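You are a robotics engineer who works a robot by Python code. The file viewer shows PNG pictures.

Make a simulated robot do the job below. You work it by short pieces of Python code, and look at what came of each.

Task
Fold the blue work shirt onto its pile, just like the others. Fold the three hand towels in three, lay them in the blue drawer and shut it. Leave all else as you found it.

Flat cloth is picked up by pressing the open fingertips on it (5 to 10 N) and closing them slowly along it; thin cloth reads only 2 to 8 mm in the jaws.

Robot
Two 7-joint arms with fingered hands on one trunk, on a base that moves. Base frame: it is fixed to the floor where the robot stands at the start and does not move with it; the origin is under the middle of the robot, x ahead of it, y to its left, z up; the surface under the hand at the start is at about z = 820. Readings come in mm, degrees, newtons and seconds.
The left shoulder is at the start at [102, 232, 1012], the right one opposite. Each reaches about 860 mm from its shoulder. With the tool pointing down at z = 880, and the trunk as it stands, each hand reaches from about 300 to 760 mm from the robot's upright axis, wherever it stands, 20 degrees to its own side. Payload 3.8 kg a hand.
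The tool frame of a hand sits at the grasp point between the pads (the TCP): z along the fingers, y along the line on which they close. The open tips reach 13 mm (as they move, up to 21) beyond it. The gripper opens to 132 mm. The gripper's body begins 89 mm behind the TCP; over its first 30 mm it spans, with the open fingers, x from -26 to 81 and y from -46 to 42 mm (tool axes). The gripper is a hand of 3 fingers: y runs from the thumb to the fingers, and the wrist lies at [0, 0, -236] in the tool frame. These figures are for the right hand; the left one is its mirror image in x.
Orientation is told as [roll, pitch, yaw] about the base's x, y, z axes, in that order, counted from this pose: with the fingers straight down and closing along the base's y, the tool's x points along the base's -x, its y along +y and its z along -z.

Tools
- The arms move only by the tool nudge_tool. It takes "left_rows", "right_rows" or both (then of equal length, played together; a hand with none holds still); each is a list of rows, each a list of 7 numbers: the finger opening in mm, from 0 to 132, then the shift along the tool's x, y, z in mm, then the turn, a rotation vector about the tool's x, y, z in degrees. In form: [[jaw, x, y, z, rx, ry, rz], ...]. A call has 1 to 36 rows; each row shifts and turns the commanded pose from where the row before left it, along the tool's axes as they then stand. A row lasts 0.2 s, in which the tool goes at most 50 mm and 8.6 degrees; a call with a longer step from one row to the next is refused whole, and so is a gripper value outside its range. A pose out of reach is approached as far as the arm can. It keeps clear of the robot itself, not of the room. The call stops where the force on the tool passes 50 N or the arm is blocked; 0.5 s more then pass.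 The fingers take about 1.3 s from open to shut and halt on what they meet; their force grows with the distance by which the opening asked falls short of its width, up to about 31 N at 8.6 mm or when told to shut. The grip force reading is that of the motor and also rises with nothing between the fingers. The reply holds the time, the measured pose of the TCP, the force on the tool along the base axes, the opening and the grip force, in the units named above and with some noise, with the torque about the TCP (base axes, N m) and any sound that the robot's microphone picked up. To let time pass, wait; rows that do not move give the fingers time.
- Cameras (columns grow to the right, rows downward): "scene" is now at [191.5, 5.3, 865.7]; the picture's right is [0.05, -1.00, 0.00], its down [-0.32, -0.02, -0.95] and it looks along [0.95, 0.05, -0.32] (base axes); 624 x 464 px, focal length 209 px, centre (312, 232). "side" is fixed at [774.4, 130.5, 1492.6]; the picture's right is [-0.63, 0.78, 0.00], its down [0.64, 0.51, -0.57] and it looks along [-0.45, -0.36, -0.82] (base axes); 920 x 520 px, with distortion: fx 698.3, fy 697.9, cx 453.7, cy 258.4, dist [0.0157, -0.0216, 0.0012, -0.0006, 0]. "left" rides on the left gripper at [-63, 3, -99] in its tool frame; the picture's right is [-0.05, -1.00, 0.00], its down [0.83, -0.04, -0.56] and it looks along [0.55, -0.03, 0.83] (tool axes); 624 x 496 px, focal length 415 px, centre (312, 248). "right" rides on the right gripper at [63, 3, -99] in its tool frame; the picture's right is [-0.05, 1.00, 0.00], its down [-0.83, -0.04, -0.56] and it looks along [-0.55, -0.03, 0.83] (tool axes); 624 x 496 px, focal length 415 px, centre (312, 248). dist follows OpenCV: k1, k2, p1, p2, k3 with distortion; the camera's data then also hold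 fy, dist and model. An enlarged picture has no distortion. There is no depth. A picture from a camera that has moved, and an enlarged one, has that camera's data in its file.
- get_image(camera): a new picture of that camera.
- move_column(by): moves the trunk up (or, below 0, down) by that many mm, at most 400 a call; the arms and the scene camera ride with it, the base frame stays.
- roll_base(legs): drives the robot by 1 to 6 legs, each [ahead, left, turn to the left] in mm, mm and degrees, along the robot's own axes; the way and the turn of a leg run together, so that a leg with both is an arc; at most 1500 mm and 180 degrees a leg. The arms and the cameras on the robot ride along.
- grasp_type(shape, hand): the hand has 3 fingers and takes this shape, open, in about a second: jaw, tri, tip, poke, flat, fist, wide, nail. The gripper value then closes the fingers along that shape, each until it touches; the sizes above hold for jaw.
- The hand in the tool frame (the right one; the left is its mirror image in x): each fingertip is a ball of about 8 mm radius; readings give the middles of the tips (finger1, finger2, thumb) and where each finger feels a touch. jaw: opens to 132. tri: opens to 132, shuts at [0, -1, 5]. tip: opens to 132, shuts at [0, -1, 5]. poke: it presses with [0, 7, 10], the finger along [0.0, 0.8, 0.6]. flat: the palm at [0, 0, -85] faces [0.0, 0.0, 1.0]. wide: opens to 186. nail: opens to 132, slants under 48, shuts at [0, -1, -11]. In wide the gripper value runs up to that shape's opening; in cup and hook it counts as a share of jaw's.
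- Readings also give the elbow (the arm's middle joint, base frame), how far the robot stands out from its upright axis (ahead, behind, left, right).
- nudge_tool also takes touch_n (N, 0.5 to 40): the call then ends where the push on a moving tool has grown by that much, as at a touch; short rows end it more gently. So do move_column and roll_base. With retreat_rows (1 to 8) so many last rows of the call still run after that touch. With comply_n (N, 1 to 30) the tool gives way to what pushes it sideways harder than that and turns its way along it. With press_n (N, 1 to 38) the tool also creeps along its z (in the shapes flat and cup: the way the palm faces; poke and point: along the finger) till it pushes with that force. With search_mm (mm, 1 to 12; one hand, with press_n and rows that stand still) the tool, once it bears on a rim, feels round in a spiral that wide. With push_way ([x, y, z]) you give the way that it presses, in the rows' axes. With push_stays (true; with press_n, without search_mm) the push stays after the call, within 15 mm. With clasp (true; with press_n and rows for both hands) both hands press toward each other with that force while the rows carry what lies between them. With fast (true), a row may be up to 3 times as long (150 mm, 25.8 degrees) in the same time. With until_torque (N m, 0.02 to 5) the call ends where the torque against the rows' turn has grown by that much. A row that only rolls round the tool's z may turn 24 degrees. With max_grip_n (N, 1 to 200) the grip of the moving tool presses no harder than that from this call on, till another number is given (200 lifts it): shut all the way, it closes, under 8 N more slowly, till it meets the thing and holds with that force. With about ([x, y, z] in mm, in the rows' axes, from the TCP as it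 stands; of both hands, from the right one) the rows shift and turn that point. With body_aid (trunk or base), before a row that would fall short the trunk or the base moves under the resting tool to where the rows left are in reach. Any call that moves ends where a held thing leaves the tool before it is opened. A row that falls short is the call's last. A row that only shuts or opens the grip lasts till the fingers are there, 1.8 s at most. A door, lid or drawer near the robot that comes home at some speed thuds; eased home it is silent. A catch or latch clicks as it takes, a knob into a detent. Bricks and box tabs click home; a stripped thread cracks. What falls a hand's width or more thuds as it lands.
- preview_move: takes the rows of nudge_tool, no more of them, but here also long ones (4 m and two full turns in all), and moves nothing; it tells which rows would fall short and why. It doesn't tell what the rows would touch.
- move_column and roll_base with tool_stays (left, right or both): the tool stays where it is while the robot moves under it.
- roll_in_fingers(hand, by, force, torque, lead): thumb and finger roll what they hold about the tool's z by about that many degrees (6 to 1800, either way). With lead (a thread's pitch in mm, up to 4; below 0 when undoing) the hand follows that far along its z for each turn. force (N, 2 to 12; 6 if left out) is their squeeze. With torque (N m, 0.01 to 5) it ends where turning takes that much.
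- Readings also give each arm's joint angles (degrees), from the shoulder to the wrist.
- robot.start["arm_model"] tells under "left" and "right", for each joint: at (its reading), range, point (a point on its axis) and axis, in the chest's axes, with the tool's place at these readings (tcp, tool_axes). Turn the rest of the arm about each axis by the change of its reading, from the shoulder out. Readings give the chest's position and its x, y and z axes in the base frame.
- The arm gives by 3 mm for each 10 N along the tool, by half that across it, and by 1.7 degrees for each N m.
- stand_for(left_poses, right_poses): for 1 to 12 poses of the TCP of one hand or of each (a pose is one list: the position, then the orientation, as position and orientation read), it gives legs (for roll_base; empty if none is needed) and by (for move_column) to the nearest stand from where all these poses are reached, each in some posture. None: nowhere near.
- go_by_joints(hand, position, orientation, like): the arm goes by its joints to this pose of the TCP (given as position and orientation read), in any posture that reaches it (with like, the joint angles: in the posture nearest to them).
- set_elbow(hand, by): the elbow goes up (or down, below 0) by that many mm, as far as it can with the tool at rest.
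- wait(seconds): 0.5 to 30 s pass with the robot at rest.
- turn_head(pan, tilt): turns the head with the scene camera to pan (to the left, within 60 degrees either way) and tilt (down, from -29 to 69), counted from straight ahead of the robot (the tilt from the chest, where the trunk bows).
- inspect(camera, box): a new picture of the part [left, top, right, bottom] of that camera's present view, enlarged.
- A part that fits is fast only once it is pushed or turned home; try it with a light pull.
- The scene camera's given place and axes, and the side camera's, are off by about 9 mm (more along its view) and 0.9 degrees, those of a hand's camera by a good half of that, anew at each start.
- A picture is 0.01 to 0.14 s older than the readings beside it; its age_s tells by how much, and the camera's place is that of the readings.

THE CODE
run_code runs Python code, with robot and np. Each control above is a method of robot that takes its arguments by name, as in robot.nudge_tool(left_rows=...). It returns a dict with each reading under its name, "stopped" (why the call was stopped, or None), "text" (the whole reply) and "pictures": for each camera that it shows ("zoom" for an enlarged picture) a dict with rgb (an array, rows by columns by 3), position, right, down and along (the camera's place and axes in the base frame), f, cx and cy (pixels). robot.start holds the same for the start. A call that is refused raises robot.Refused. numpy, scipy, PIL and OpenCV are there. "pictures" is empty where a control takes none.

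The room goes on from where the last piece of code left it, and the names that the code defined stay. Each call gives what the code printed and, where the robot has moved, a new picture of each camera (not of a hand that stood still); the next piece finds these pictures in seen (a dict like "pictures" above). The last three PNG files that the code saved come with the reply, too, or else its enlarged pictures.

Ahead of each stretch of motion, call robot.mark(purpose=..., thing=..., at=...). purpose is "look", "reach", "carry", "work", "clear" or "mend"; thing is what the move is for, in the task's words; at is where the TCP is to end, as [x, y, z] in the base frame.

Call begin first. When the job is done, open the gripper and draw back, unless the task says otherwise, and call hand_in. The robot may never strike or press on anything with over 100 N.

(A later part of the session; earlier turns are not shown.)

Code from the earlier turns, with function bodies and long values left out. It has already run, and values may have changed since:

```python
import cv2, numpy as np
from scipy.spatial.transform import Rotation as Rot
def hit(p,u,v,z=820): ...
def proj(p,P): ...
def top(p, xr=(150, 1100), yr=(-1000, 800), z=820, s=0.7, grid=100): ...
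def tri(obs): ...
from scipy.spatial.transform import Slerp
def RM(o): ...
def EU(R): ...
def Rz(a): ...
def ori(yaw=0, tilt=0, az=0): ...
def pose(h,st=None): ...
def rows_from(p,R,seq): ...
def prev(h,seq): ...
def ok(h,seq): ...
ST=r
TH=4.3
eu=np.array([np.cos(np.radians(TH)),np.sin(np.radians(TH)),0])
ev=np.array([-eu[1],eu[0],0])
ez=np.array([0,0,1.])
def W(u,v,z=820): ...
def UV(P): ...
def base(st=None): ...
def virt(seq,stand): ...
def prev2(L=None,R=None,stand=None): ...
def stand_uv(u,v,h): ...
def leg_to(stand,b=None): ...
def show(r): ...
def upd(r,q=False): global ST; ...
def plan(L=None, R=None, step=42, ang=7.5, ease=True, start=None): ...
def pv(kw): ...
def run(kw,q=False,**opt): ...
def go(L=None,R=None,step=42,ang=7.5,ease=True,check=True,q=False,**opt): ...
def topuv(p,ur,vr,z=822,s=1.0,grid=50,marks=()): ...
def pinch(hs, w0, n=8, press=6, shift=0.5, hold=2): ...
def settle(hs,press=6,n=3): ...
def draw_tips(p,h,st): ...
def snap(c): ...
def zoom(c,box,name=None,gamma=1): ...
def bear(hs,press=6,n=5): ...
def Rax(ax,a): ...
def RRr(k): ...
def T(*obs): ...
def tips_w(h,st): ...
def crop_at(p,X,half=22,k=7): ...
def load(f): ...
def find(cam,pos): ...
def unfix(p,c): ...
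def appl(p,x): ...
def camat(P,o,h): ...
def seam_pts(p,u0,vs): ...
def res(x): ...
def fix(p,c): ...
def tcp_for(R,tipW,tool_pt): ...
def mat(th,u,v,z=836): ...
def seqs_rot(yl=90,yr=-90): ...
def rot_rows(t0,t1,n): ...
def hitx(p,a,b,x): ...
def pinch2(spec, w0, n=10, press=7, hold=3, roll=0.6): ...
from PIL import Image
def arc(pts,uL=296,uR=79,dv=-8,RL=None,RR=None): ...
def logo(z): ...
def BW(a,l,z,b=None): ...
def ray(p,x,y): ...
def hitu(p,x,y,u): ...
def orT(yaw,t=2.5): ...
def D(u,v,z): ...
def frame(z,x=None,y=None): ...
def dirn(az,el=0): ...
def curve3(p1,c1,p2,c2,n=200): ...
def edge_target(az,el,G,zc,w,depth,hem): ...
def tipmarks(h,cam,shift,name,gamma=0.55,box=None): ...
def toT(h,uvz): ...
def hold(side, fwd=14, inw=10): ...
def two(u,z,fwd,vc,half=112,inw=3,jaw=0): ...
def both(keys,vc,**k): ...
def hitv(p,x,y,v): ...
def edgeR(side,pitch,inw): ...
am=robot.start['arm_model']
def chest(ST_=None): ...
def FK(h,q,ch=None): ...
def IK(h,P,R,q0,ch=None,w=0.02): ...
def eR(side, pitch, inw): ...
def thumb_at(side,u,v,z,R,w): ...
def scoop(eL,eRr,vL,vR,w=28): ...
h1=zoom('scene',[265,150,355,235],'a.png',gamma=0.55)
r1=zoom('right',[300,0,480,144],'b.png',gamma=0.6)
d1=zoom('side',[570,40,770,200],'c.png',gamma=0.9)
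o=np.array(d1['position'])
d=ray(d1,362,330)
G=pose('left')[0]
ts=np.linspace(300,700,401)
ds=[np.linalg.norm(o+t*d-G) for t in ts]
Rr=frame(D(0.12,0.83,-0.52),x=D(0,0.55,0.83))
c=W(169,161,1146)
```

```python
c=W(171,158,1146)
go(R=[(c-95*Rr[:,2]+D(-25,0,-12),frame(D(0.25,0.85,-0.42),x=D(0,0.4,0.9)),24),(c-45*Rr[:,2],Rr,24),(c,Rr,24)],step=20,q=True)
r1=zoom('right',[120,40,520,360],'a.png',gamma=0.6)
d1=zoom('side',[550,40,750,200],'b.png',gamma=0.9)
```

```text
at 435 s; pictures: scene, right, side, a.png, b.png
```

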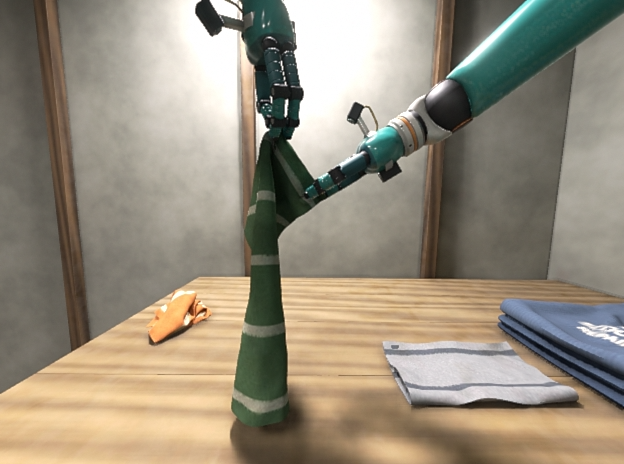

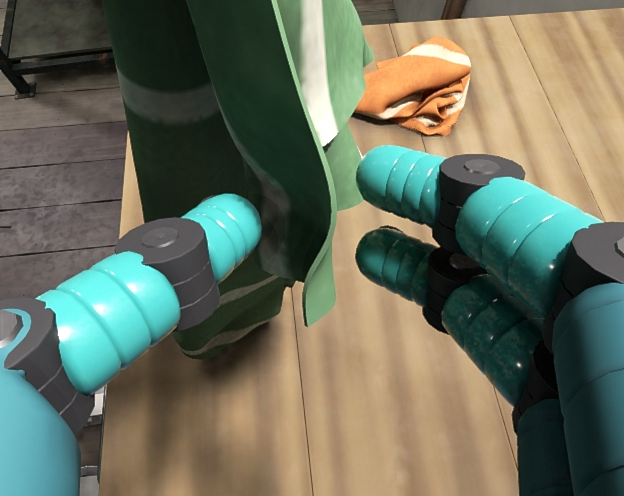

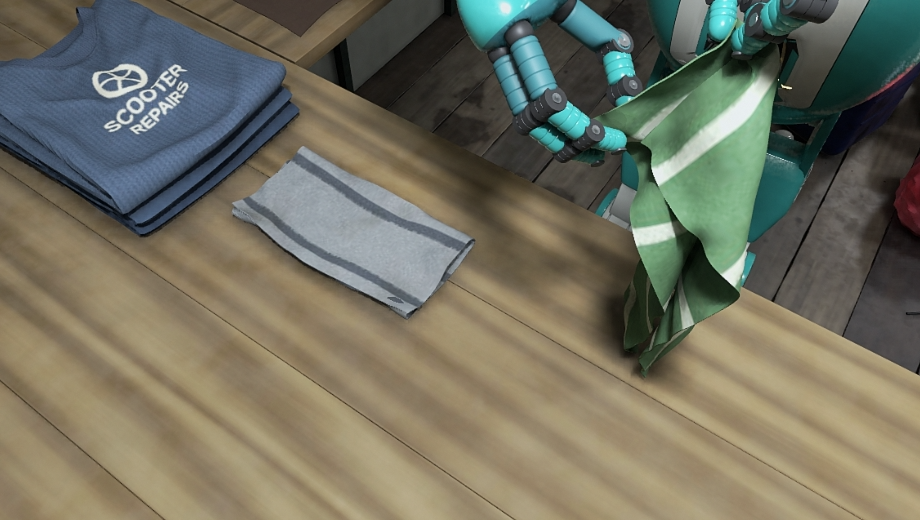

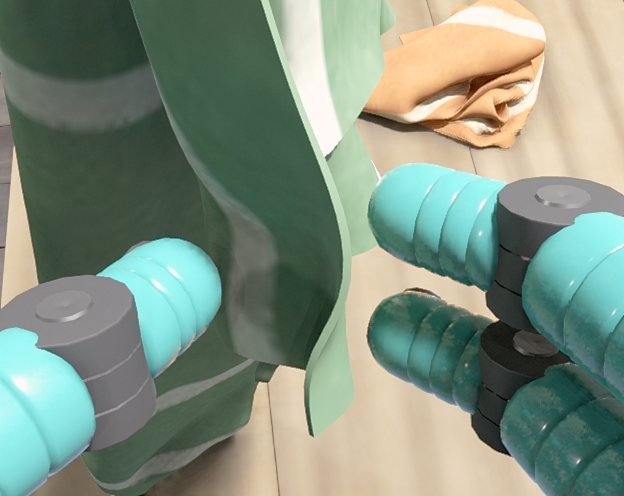

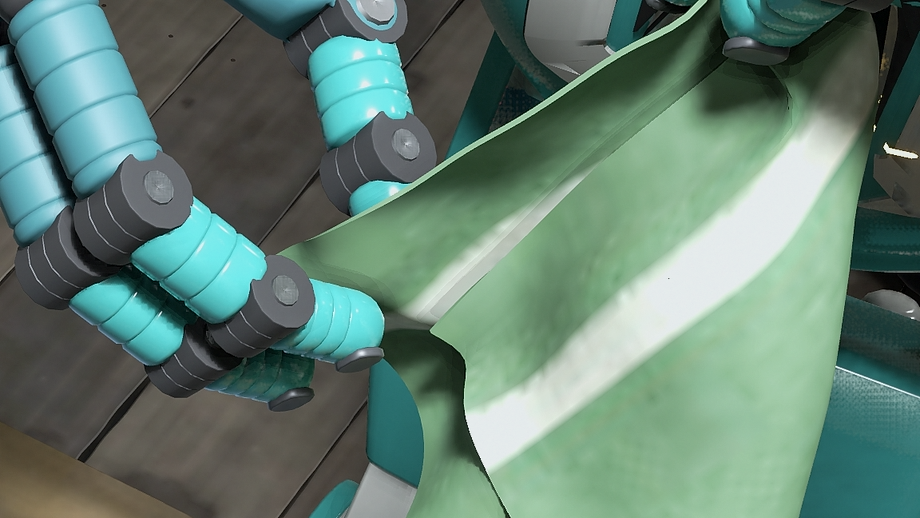

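```python
rows=[[17,0,0,1,0,0,0],[9,0,0,1,0,0,0],[0,0,0,0,0,0,0]]+[[0]*7]*3
r=run({'right_rows':rows},max_grip_n=12); print(r['right_fingertips'])
if r['right_gripper_force']<8: r=run({'right_rows':[[0]*7]*2},max_grip_n=12); print(r['right_fingertips'])
robot.mark(purpose="work",thing="hand towel (green)",at=[float(x) for x in W(160,130,1290)])
run({'left_rows':[[18,0,0,0,0,0,0],[34,0,0,-3,0,0,0],[34,0,0,-8,0,0,0]]},q=True)
RLh=frame(dirn(-58,-18),x=-ez)
L=[(W(140,275,1275),ori(TH+90,20,TH-30),32),(W(120,320,1230),ori(TH+20,35,TH-50),28),(W(100,300,1150),frame(dirn(-58,-35),x=D(-1,0.3,-1)),26),(W(90,285,1105),RLh,26)]
R_=[(W(170,150,1175),frame(D(0.15,0.7,-0.7),x=D(0,0.7,0.7)),0),(W(166,138,1235),frame(D(0.22,0.35,-0.9),x=D(-0.2,0.9,0.3)),0),(W(162,130,1280),ori(TH-55,20,TH+20),0),(W(160,128,1292),ori(TH-35,20,TH+10),0)]
print(pv(plan(L,R_,step=30,ang=6)))
```

```text
left uv [ 149.2  214.6 1233.3] xyz [400.7, 54.2, 1233.3] o [-9.8, 12.7, 125.3] F [0.9, 0.3, -1.4] open 6.1 g 15.7
right uv [ 171.6  159.7 1143.7] xyz [427.1, 1.1, 1143.7] o [7.2, 58.0, -85.5] F [0.2, -0.1, 0.3] open 0.0 g 12.2
t 437.4 base [-144.3, -36.2, 4.0] stopped None ["right joints allow a turn about the tool's z of: [10.0, -360.0]"]
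[[11.6, 3.3, 6.0], [-12.1, 5.8, 6.5], [0.2, -6.8, 4.6]]
right hand would fall short: row 5, 6, 8, 10, 12, 14, 16 (row 5: joint 3, 7 at its end (1 is at the shoulder); short by 4.0 mm and 2.0 degrees; another posture of the arm reaches the last pose; with body_aid the robot looks for a place from which the rows are in reach)
at 439 s; pictures: scene, right, left, side
```

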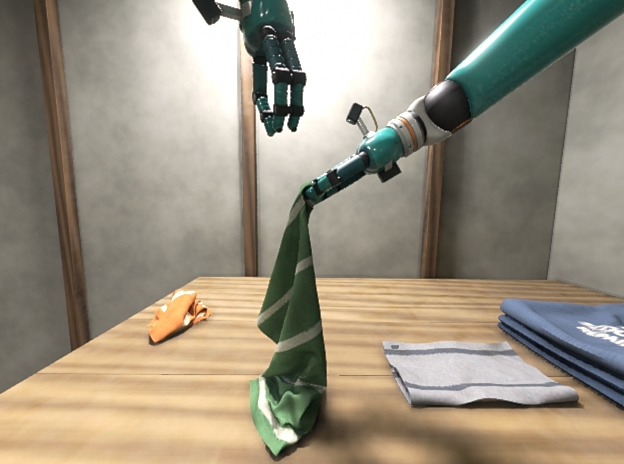

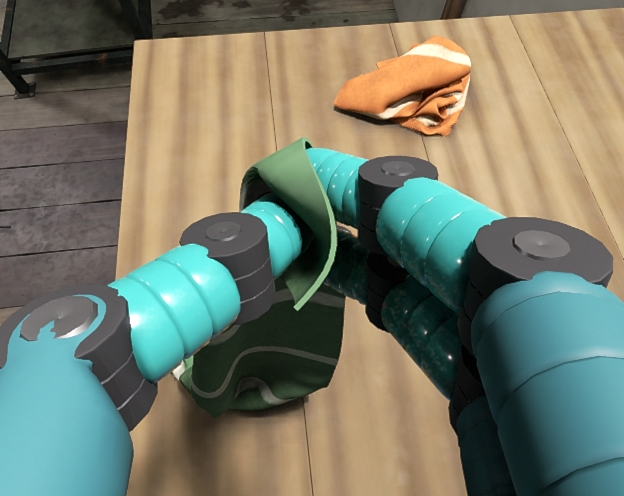

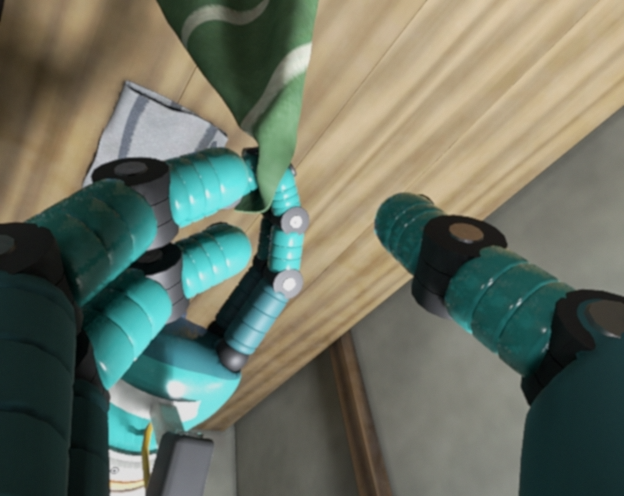

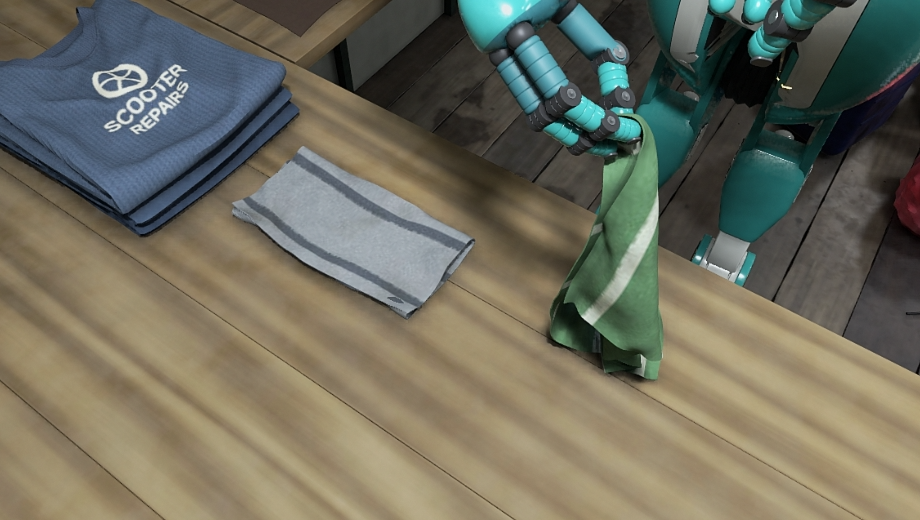

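```python
import inspect as _i
for h in ['left','right']:
    P,R=pose(h); print(h,UV(P).round(1),np.round(R,2))
print(ST.keys())
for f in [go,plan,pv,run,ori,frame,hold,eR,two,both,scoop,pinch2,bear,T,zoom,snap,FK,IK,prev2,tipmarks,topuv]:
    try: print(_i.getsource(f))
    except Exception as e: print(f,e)
```

```text
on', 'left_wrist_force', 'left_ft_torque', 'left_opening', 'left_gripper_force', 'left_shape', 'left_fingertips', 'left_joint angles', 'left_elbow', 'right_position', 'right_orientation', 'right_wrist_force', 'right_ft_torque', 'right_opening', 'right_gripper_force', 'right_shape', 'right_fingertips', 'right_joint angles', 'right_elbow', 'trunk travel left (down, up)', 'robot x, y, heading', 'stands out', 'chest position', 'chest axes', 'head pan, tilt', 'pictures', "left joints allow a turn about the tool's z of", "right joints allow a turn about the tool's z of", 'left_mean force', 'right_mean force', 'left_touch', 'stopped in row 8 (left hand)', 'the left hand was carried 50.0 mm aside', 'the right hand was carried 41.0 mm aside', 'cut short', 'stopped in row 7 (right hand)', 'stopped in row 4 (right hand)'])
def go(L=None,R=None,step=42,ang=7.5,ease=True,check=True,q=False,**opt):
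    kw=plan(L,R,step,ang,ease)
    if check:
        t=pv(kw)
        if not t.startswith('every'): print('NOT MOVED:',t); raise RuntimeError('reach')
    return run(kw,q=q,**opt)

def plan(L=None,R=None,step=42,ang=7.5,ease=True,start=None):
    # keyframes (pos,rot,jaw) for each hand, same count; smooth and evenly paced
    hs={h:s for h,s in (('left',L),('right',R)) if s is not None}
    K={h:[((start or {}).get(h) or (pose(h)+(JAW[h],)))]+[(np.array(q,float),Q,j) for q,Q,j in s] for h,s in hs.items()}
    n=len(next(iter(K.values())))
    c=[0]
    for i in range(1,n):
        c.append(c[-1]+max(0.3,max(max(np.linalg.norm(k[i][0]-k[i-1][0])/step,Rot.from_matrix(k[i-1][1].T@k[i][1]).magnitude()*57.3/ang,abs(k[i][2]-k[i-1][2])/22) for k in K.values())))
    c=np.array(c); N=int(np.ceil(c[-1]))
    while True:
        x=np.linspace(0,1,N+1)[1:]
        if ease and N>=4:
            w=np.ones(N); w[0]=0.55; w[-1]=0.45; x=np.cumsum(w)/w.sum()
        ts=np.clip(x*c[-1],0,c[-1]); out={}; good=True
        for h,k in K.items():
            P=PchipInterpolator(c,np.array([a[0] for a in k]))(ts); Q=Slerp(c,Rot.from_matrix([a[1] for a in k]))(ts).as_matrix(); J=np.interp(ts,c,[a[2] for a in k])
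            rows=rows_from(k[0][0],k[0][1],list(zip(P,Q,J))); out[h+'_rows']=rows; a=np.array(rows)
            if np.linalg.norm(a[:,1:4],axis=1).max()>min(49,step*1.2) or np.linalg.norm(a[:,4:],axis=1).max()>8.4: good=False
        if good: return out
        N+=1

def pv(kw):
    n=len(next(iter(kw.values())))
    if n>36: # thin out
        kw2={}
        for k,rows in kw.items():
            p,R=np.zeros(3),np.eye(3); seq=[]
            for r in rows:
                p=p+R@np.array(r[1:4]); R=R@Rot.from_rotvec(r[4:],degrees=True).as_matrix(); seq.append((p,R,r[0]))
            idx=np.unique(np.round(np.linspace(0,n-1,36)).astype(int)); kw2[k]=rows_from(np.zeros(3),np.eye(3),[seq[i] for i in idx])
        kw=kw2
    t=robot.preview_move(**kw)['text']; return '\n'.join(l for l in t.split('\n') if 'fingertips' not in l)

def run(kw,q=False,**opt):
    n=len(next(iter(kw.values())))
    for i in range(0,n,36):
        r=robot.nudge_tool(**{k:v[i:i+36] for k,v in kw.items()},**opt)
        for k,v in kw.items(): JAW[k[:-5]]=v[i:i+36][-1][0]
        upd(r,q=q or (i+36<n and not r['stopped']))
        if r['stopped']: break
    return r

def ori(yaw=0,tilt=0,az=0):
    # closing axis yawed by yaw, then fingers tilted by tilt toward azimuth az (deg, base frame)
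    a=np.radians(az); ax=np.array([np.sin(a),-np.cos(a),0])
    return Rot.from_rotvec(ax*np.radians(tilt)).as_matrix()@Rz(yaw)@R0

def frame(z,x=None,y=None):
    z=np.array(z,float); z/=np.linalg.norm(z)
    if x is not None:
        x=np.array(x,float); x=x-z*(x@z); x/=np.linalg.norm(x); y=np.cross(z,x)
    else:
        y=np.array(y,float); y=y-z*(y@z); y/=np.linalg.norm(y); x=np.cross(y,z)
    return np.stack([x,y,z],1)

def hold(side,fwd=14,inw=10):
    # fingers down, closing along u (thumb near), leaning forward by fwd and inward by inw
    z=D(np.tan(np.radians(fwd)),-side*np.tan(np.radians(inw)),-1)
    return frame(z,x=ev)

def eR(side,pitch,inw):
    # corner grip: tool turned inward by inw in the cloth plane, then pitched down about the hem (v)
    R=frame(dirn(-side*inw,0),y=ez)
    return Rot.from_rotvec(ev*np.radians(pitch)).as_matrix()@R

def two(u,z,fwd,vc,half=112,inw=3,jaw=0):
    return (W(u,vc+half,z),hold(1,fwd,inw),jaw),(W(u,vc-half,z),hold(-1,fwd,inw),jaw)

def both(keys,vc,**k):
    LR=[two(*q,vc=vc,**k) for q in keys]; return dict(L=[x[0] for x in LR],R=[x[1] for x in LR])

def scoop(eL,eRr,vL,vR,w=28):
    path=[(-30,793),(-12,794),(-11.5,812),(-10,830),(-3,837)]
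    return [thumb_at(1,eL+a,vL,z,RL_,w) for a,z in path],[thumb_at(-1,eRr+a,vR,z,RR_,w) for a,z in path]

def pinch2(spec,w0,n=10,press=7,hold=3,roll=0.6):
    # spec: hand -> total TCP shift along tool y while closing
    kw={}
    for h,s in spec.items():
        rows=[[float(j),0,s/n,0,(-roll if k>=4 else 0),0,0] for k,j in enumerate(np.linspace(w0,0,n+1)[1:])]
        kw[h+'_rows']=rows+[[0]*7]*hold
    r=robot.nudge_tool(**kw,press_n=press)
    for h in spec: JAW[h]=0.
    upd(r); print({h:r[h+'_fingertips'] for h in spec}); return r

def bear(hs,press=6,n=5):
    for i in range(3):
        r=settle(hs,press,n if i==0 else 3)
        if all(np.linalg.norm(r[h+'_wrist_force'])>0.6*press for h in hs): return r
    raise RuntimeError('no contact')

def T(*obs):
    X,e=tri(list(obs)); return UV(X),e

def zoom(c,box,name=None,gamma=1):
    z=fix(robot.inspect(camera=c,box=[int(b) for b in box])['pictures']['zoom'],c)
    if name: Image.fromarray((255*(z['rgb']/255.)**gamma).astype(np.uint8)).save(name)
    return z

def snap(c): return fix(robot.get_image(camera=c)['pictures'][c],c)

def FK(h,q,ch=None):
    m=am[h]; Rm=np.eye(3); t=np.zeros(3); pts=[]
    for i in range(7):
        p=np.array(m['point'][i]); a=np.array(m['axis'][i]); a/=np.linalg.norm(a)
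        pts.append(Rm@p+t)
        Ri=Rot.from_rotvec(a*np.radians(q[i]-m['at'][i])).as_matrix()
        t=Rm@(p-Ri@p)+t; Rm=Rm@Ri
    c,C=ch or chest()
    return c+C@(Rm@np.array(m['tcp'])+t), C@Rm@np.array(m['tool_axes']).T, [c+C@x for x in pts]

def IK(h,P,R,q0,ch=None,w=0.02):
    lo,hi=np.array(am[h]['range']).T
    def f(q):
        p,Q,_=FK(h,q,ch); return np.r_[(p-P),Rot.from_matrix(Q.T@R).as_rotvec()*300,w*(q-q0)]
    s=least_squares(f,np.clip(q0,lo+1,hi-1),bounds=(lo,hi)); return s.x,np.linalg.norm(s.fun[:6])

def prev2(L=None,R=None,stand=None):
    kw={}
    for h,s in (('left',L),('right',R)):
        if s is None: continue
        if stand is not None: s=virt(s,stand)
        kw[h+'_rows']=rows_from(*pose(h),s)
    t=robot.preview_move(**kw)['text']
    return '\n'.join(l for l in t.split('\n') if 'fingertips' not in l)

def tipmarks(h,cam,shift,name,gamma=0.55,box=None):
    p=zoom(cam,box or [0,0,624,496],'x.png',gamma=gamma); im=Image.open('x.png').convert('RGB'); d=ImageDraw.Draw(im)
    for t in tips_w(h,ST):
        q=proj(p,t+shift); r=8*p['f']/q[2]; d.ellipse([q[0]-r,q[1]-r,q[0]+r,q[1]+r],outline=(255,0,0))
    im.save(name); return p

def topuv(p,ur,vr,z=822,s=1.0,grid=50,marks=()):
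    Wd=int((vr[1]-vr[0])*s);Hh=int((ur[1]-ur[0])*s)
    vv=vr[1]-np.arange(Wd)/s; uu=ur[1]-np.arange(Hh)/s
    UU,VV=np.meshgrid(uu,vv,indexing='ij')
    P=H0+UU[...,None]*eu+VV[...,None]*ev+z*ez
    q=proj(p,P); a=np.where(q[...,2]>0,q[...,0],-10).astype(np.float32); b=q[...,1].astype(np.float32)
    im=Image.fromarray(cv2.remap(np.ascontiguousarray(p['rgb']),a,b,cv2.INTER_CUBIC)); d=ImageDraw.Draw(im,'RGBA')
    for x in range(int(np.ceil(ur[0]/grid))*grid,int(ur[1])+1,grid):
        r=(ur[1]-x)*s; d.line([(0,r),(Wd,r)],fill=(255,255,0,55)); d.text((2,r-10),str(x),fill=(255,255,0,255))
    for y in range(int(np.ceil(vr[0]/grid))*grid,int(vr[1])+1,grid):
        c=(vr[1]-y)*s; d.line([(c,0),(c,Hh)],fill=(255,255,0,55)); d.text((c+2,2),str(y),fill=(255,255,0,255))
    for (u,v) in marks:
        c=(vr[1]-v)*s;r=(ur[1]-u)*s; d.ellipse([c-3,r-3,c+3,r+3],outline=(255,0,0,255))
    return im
at 439 s; pictures: none, as the robot has not moved
```

```python
for h in ['left','right']:
    P,R=pose(h); print(h,UV(P).round(1),np.round(R,2).tolist(),ST[h+'_joint angles'])
print(am['right']['range'],am['left']['range'])
ps=snap('side'); pc=snap('scene'); pl=snap('left'); pr=snap('right')
Image.fromarray(ps['rgb']).save('a.png'); Image.fromarray(pc['rgb']).save('b.png')
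Image.fromarray(np.hstack([pl['rgb'],pr['rgb']])).save('c.png')
print([ (UV(a[0]).round(),a[2]) for a in L],[ (UV(a[0]).round(),a[2]) for a in R_])
```

```text
left [ 146.5  214.6 1244.4] [[0.56, -0.78, 0.26], [-0.8, -0.6, -0.08], [0.22, -0.17, -0.96]] [117.2, 39.2, -65.0, 64.3, -82.7, 100.1, 85.8]
right [ 171.5  159.6 1143.6] [[-0.04, 1.0, 0.06], [0.53, -0.03, 0.85], [0.85, 0.07, -0.53]] [126.9, 47.3, -131.3, 75.9, 26.0, 47.1, 170.7]
[[-66.0, 170.0], [-23.0, 147.0], [-147.0, 147.0], [2.0, 144.0], [-164.0, 164.0], [-115.0, 115.0], [-172.0, 172.0]] [[-66.0, 170.0], [-23.0, 147.0], [-147.0, 147.0], [2.0, 144.0], [-164.0, 164.0], [-115.0, 115.0], [-172.0, 172.0]]
[(array([ 140.,  275., 1275.]), 32), (array([ 120.,  320., 1230.]), 28), (array([ 100.,  300., 1150.]), 26), (array([  90.,  285., 1105.]), 26)] [(array([ 170.,  150., 1175.]), 0), (array([ 166.,  138., 1235.]), 0), (array([ 162.,  130., 1280.]), 0), (array([ 160.,  128., 1292.]), 0)]
at 443 s; pictures: a.png, b.png, c.png
```

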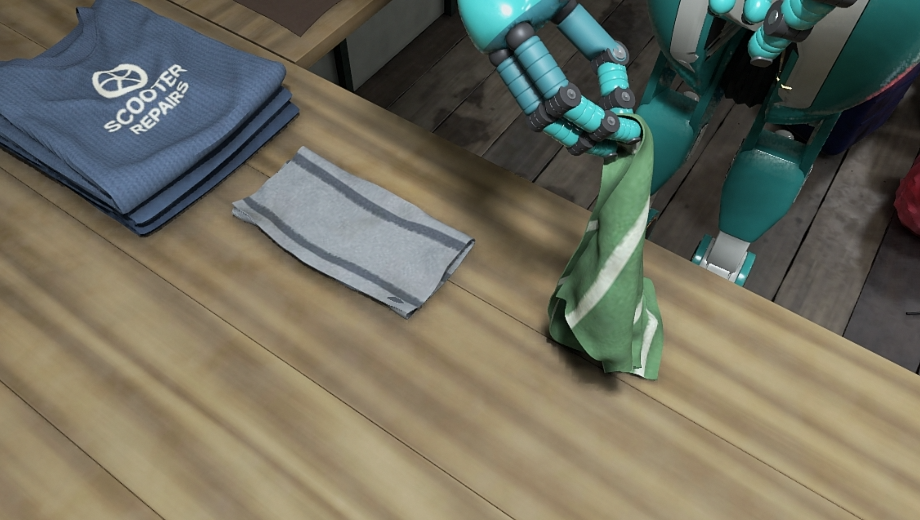

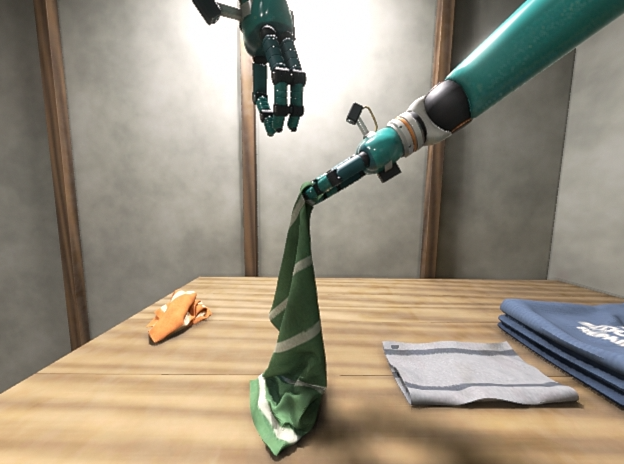

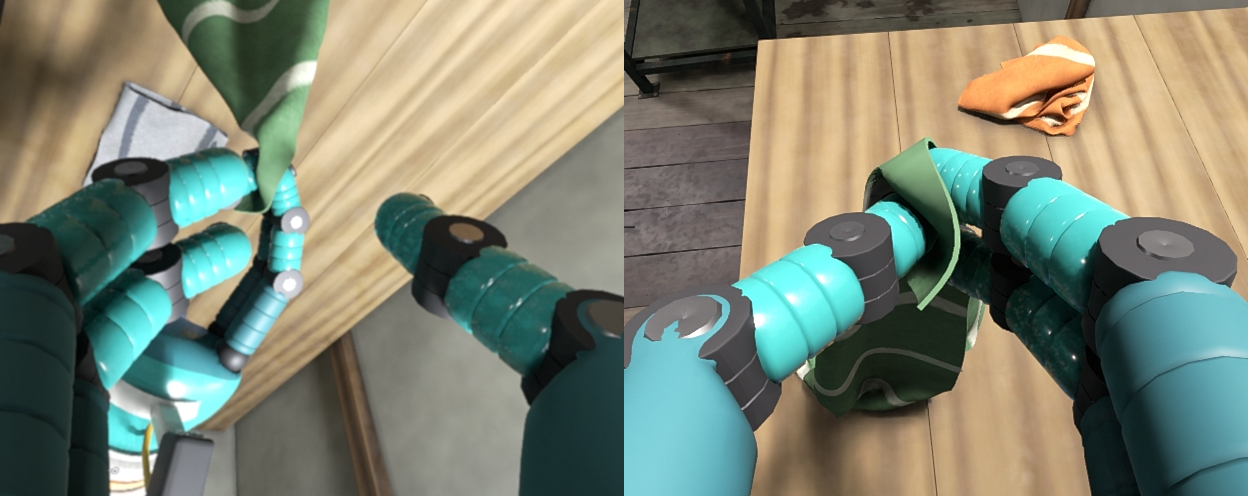

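```python
def ang(A,B): return Rot.from_matrix(A.T@B).magnitude()*57.3
P0r,R0r=pose('right')
for a in R_: print(UV(a[0]).round(), np.round(a[1].T@np.stack([eu,ev,ez],1),2).tolist())
Rend=ori(TH-35,20,TH+10)
def interp(A,B,f): return Slerp([0,1],Rot.from_matrix([A,B]))(f).as_matrix()
for name,Rend in [('a',ori(TH-35,20,TH+10)),('b',ori(TH-45,25,TH+40)),('c',ori(TH-55,25,TH+50)),('d',ori(TH-35,28,TH+45))]:
  for fs in [(0.2,0.55,0.9),(0.05,0.35,0.8)]:
    Rk=[(W(170,150,1175),interp(R0r,Rend,fs[0]),0),(W(166,138,1235),interp(R0r,Rend,fs[1]),0),(W(162,130,1280),interp(R0r,Rend,fs[2]),0),(W(160,128,1292),Rend,0)]
    print(name,fs,pv(plan(L,Rk))[:400])
```

```text
[ 170.  150. 1175.] [[-0.0, 0.71, 0.71], [0.99, -0.11, 0.11], [0.15, 0.7, -0.7]]
[ 166.  138. 1235.] [[-0.21, 0.93, 0.31], [0.95, 0.12, 0.28], [0.22, 0.35, -0.91]]
[ 162.  130. 1280.] [[-0.56, 0.82, -0.09], [0.76, 0.55, 0.33], [0.32, 0.12, -0.94]]
[ 160.  128. 1292.] [[-0.78, 0.58, -0.24], [0.53, 0.81, 0.24], [0.34, 0.06, -0.94]]
a (0.2, 0.55, 0.9) every row is in reach
a (0.05, 0.35, 0.8) every row is in reach
b (0.2, 0.55, 0.9) every row is in reach
b (0.05, 0.35, 0.8) every row is in reach
c (0.2, 0.55, 0.9) every row is in reach
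c (0.05, 0.35, 0.8) every row is in reach
d (0.2, 0.55, 0.9) every row is in reach
d (0.05, 0.35, 0.8) every row is in reach
at 447 s; pictures: scene, side
```

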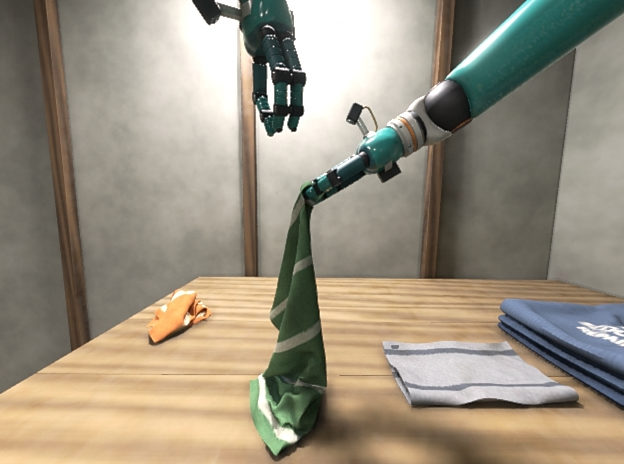

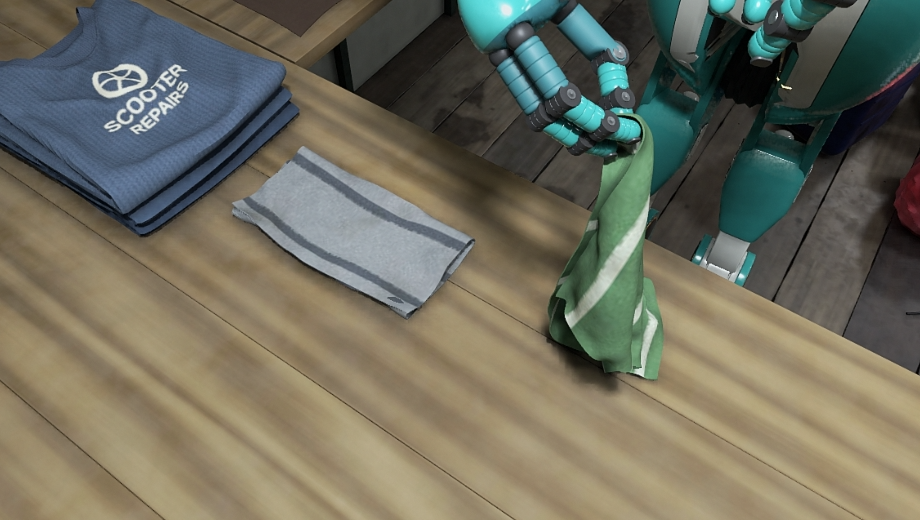

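```python
Rend=ori(TH-35,20,TH+10); fs=(0.2,0.55,0.9)
Rk=[(W(170,150,1175),interp(R0r,Rend,fs[0]),0),(W(166,138,1235),interp(R0r,Rend,fs[1]),0),(W(162,130,1280),interp(R0r,Rend,fs[2]),0),(W(160,128,1292),Rend,0)]
robot.mark(purpose="reach",thing="green hand towel, second hem corner",at=L[-1][0].tolist())
r=go(L,Rk,step=34,ang=7)
```

```text
left uv [  91.   284.4 1103.6] xyz [337.4, 119.4, 1103.6] o [0.4, -72.0, -53.9] F [-0.3, 0.5, 0.7] open 27.0 g 0.1
right uv [ 159.1  128.6 1293. ] xyz [417.0, -30.8, 1293.0] o [14.5, -13.9, -32.6] F [-0.2, -0.6, -0.7] open 0.0 g 12.1
t 452.5 base [-144.3, -36.2, 4.0] stopped None ["left joints allow a turn about the tool's z of: [70.0, -360.0]", "right joints allow a turn about the tool's z of: [20.0, -340.0]"]
at 452 s; pictures: scene, right, left, side
```

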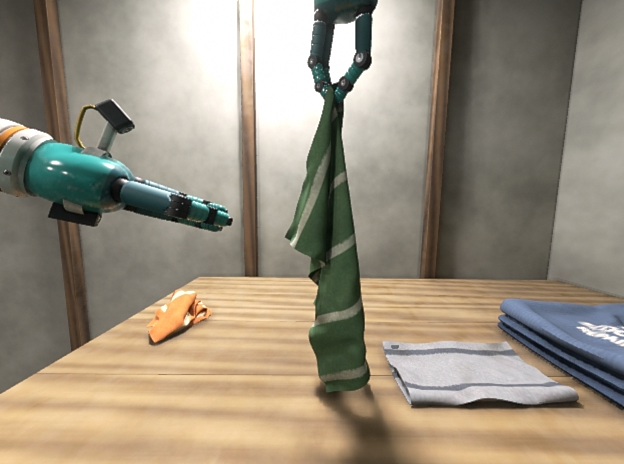

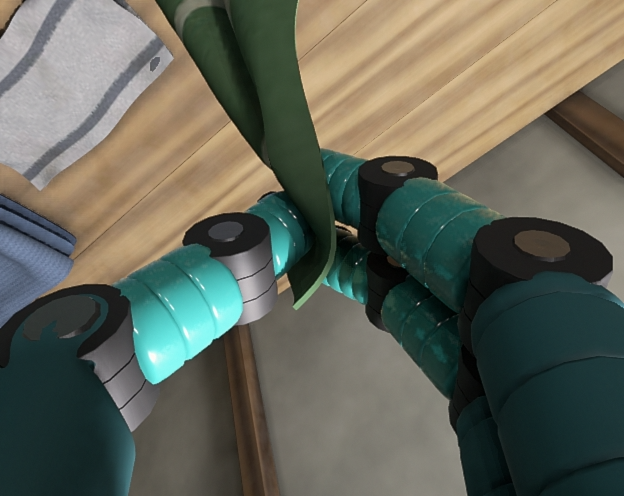

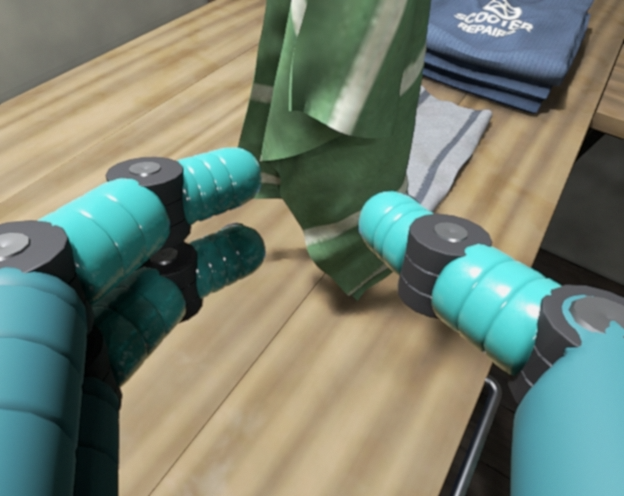

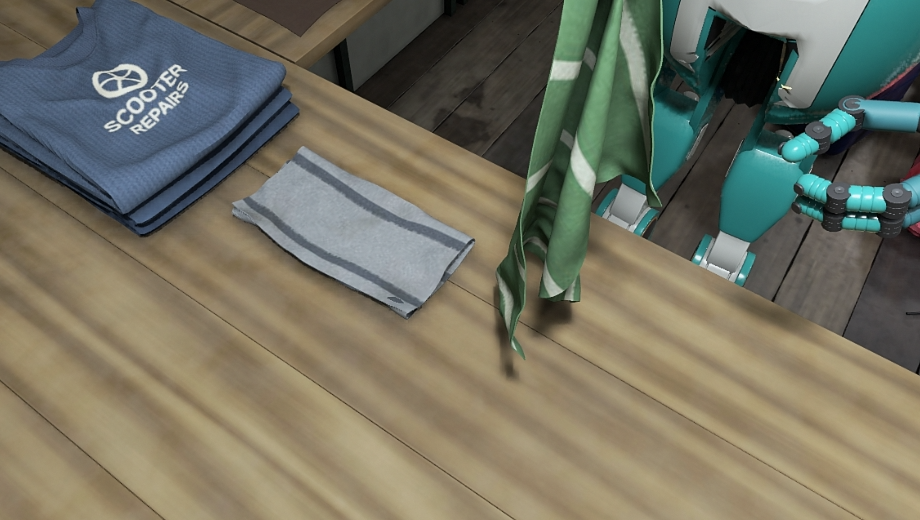

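```python
ims=[]
for i in range(3):
    zs=zoom('side',[540,40,760,260],'x.png'); ims.append(np.array(Image.open('x.png').resize((400,400))))
Image.fromarray(np.hstack(ims)).save('a.png')
zc=zoom('scene',[240,150,380,290],'b.png',gamma=0.7)
zl=zoom('left',[200,0,460,220],'c.png',gamma=0.8)
print(zs['rgb'].shape,zc['rgb'].shape,zl['rgb'].shape)
```

```text
(518, 920, 3) (464, 624, 3) (496, 624, 3)
at 457 s; pictures: a.png, b.png, c.png
```

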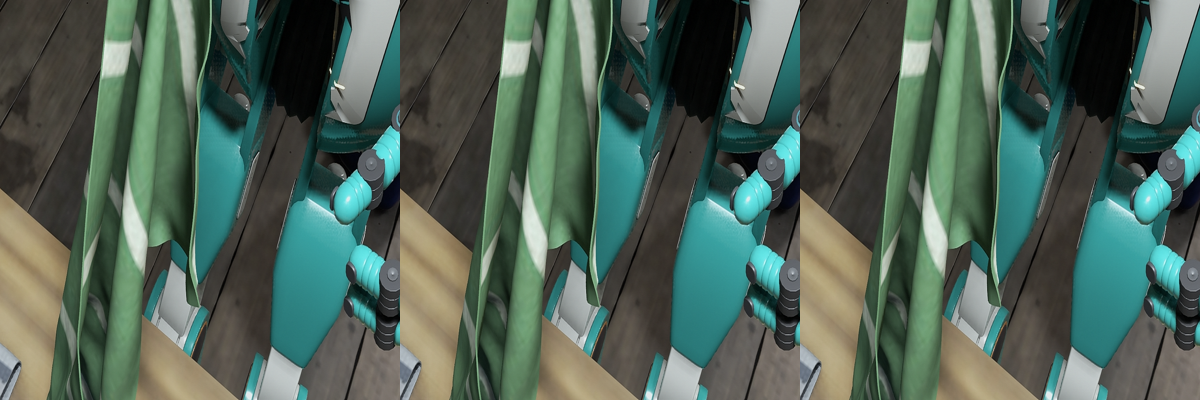

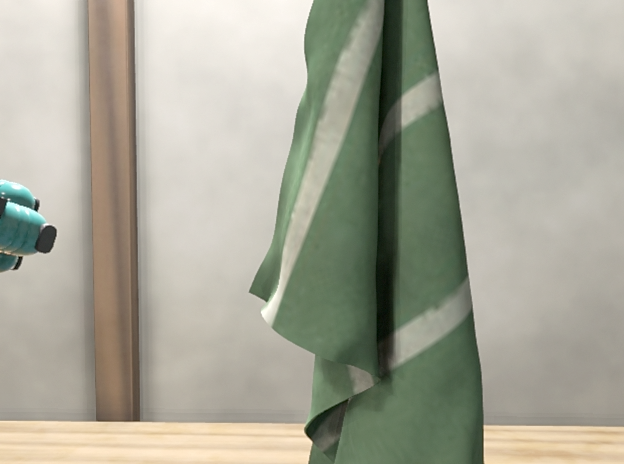

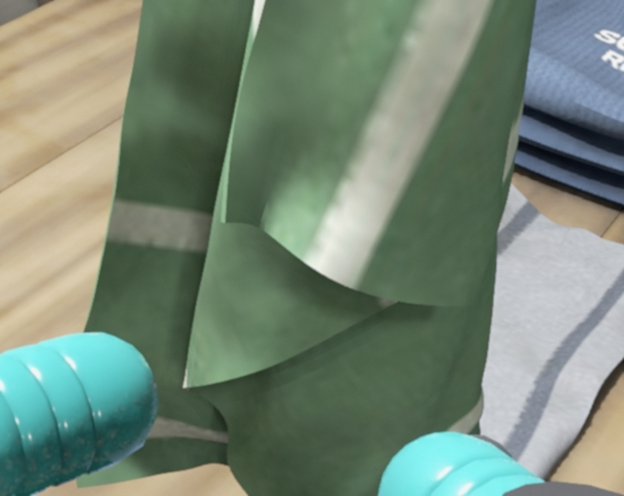

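```python
zs=zoom('side',[570,110,740,220],'a.png',gamma=0.8)
print(T((zc,249,291),(zl,222,221)))
print(T((zc,275,328),(zl,335,280)))
print(T((zc,262,313),(zl,305,264)))
print(T((zc,375,379),(zl,470,305)))
for X in [T((zc,249,291),(zl,222,221))[0],T((zc,275,328),(zl,335,280))[0]]: print(proj(zs,W(*X)))
```

```text
(array([ 159. ,  197.5, 1070.8]), array([2.1, 2.1]))
(array([ 136.6,  183.1, 1056.1]), array([2.4, 2.4]))
(array([ 141.3,  189.6, 1062.4]), array([2.2, 2.2]))
(array([ 116.8,  138.4, 1033.9]), array([0., 0.]))
[426.89290017 460.30325143 545.75300606]
[386.94230618 395.10308731 573.07286388]
at 461 s; pictures: a.png
```

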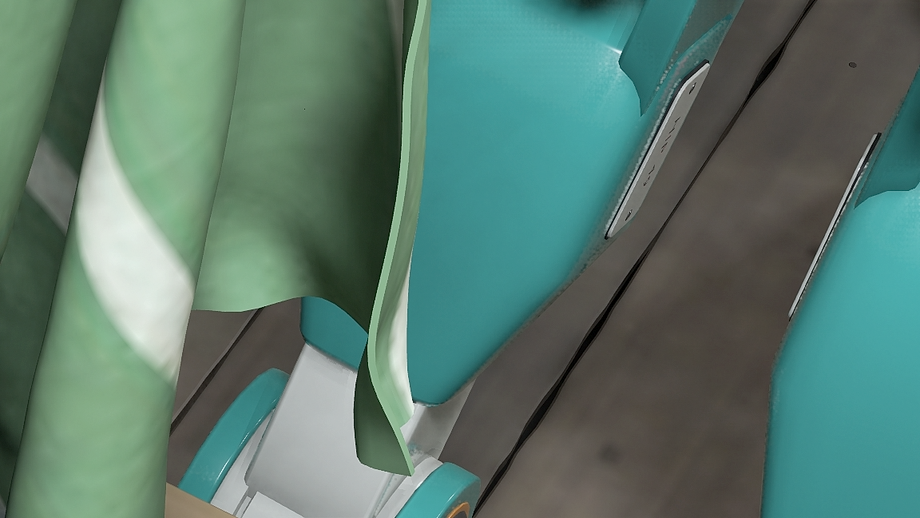

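```python
print('corner',T((zs,412,475),(zl,222,221)),T((zs,412,475),(zc,249,291)),T((zs,412,475),(zl,222,221),(zc,249,291)))
print('p2',T((zs,357,462),(zl,262,227)),T((zs,357,462),(zc,268,302)))
print('p3',T((zs,412,412),(zl,305,264)),T((zs,412,412),(zc,262,313)))
hemL=[(222,221),(224,180),(232,130),(240,80),(250,30),(254,0)]
print(curve3(zs,[(395,430),(375,380),(373,330),(390,260),(402,190),(408,100),(418,10)],zc,[(249,291),(263,262),(275,232),(281,190),(292,140),(302,95),(306,70),(304,35),(312,0)]))
```

```text
corner (array([ 161.4,  195.5, 1070.2]), array([1.5, 1.5])) (array([ 161.4,  197.7, 1068.7]), array([1.2, 1.2])) (array([ 160.8,  196.8, 1069.8]), array([1.2, 2.5, 2.3]))
p2 (array([ 158. ,  185.1, 1064.2]), array([2.3, 2.3])) (array([ 159.3,  188. , 1063.3]), array([1.3, 1.3]))
p3 (array([ 142.6,  188.6, 1063. ]), array([1.2, 1.2])) (array([ 141.6,  190. , 1060.6]), array([0.8, 0.8]))
[[ 165.9  192.3 1082.     0. ]
 [ 168.8  187.3 1094.     0. ]
 [ 169.   184.5 1104.5    0. ]
 [ 163.5  182.6 1114.5    0. ]
 [ 159.9  180.1 1125.5    0. ]
 [ 157.4  176.3 1140.5    0. ]
 [ 153.2  172.8 1153.6    0.1]]
at 461 s; pictures: none, as the robot has not moved
```

```python
Lp=[(W(76,250,1100),frame(dirn(-72,-18),x=-ez),26)]
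Rp=[(W(160,128,1292),ori(TH+30,18,TH+20),0)]
robot.mark(purpose="reach",thing="green hand towel, second hem corner",at=Lp[-1][0].tolist())
r=go(Lp,Rp,step=30,ang=6.5)
```

```text
left uv [  75.   251.4 1100.8] xyz [323.9, 85.3, 1100.8] o [0.8, -71.9, -68.8] F [-0.2, -0.2, -0.6] open 27.0 g 0.0
right uv [ 160.2  126.9 1292.5] xyz [418.2, -32.4, 1292.5] o [-3.2, -17.5, 34.9] F [0.6, 0.5, -0.9] open 0.0 g 11.1
t 463.6 base [-144.3, -36.1, 4.0] stopped None ["left joints allow a turn about the tool's z of: [50.0, -360.0]", "right joints allow a turn about the tool's z of: [80.0, -270.0]"]
at 464 s; pictures: scene, right, left, side
```

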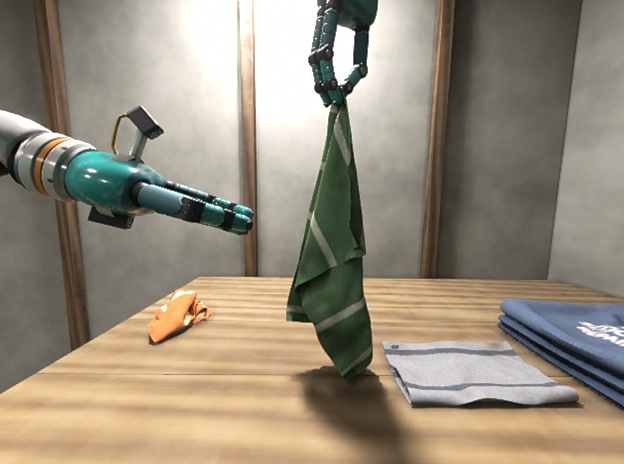

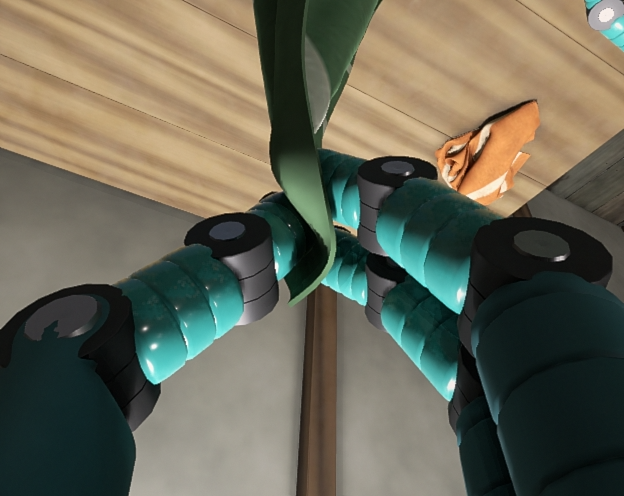

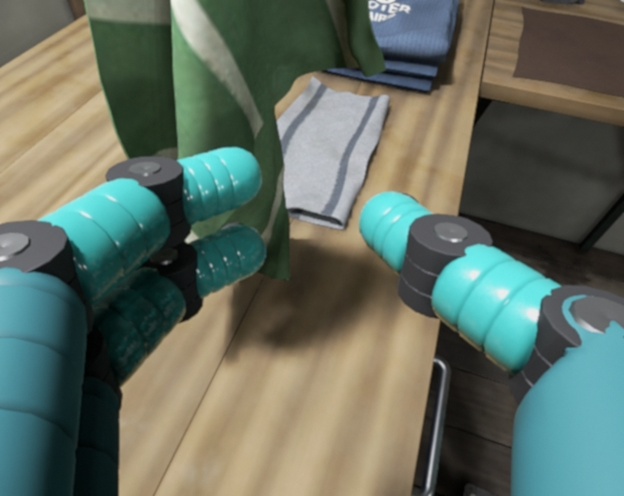

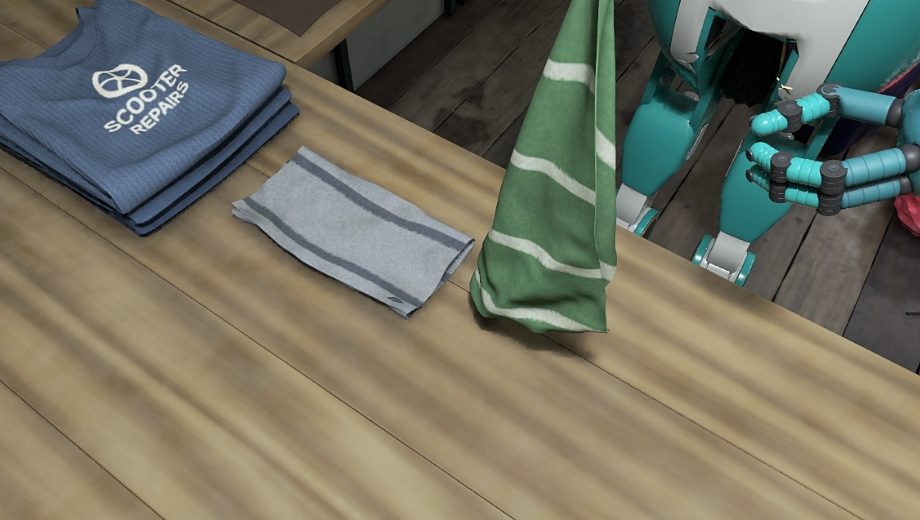

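```python
ims=[]
for i in range(6):
    robot.wait(seconds=0.5)
    p=snap('scene'); ims.append(p['rgb'][60:400,220:420])
Image.fromarray(np.hstack(ims)).save('a.png')
```

```text
at 469 s; pictures: scene, side, a.png
```

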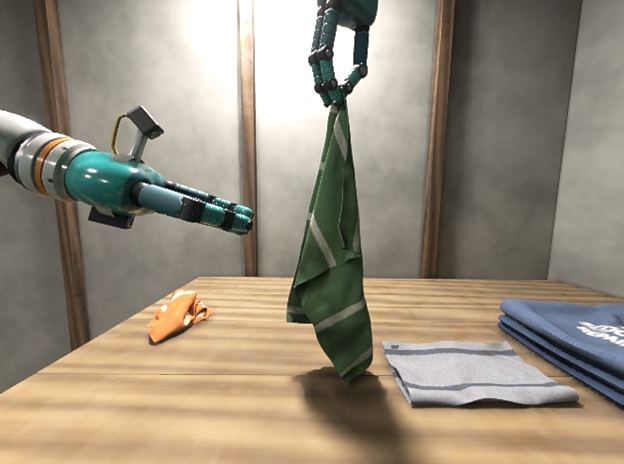

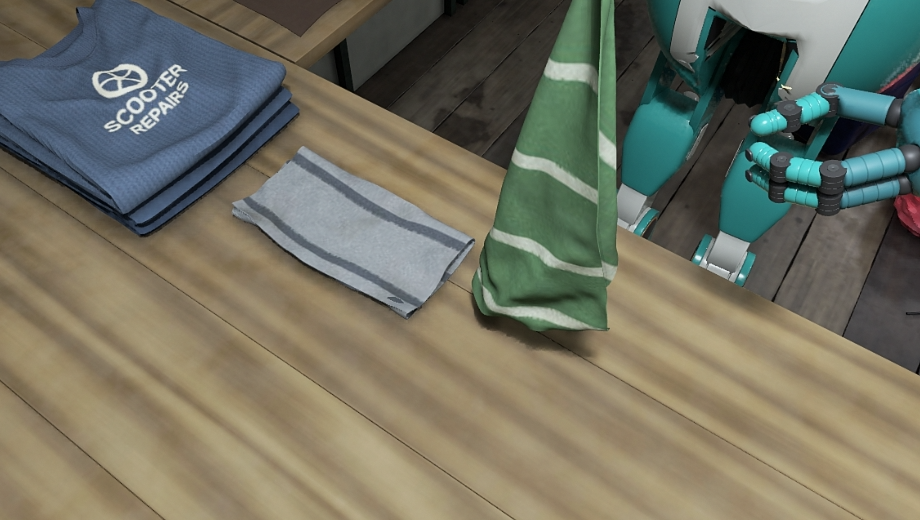

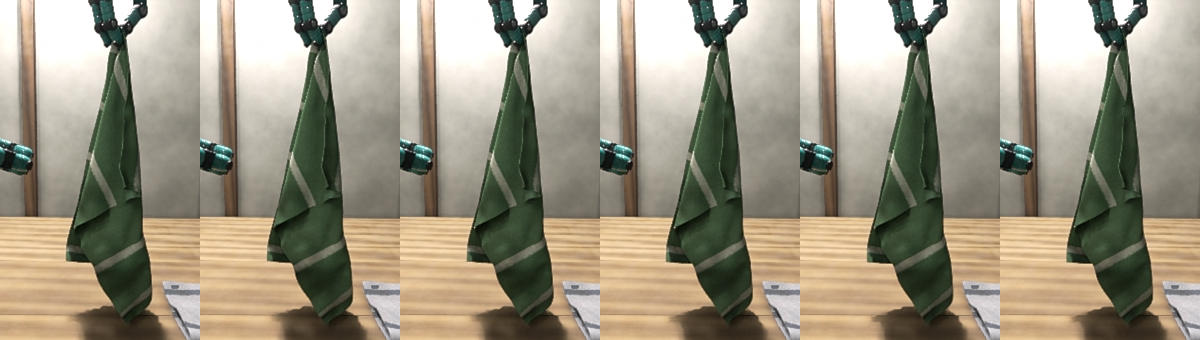

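```python
zc=zoom('scene',[260,160,400,300],'b.png',gamma=0.6)
zl=zoom('left',[180,0,440,200],'c.png',gamma=0.7)
zr=zoom('right',[180,0,440,200],'a.png',gamma=0.6)
```

```text
at 473 s; pictures: b.png, c.png, a.png
```

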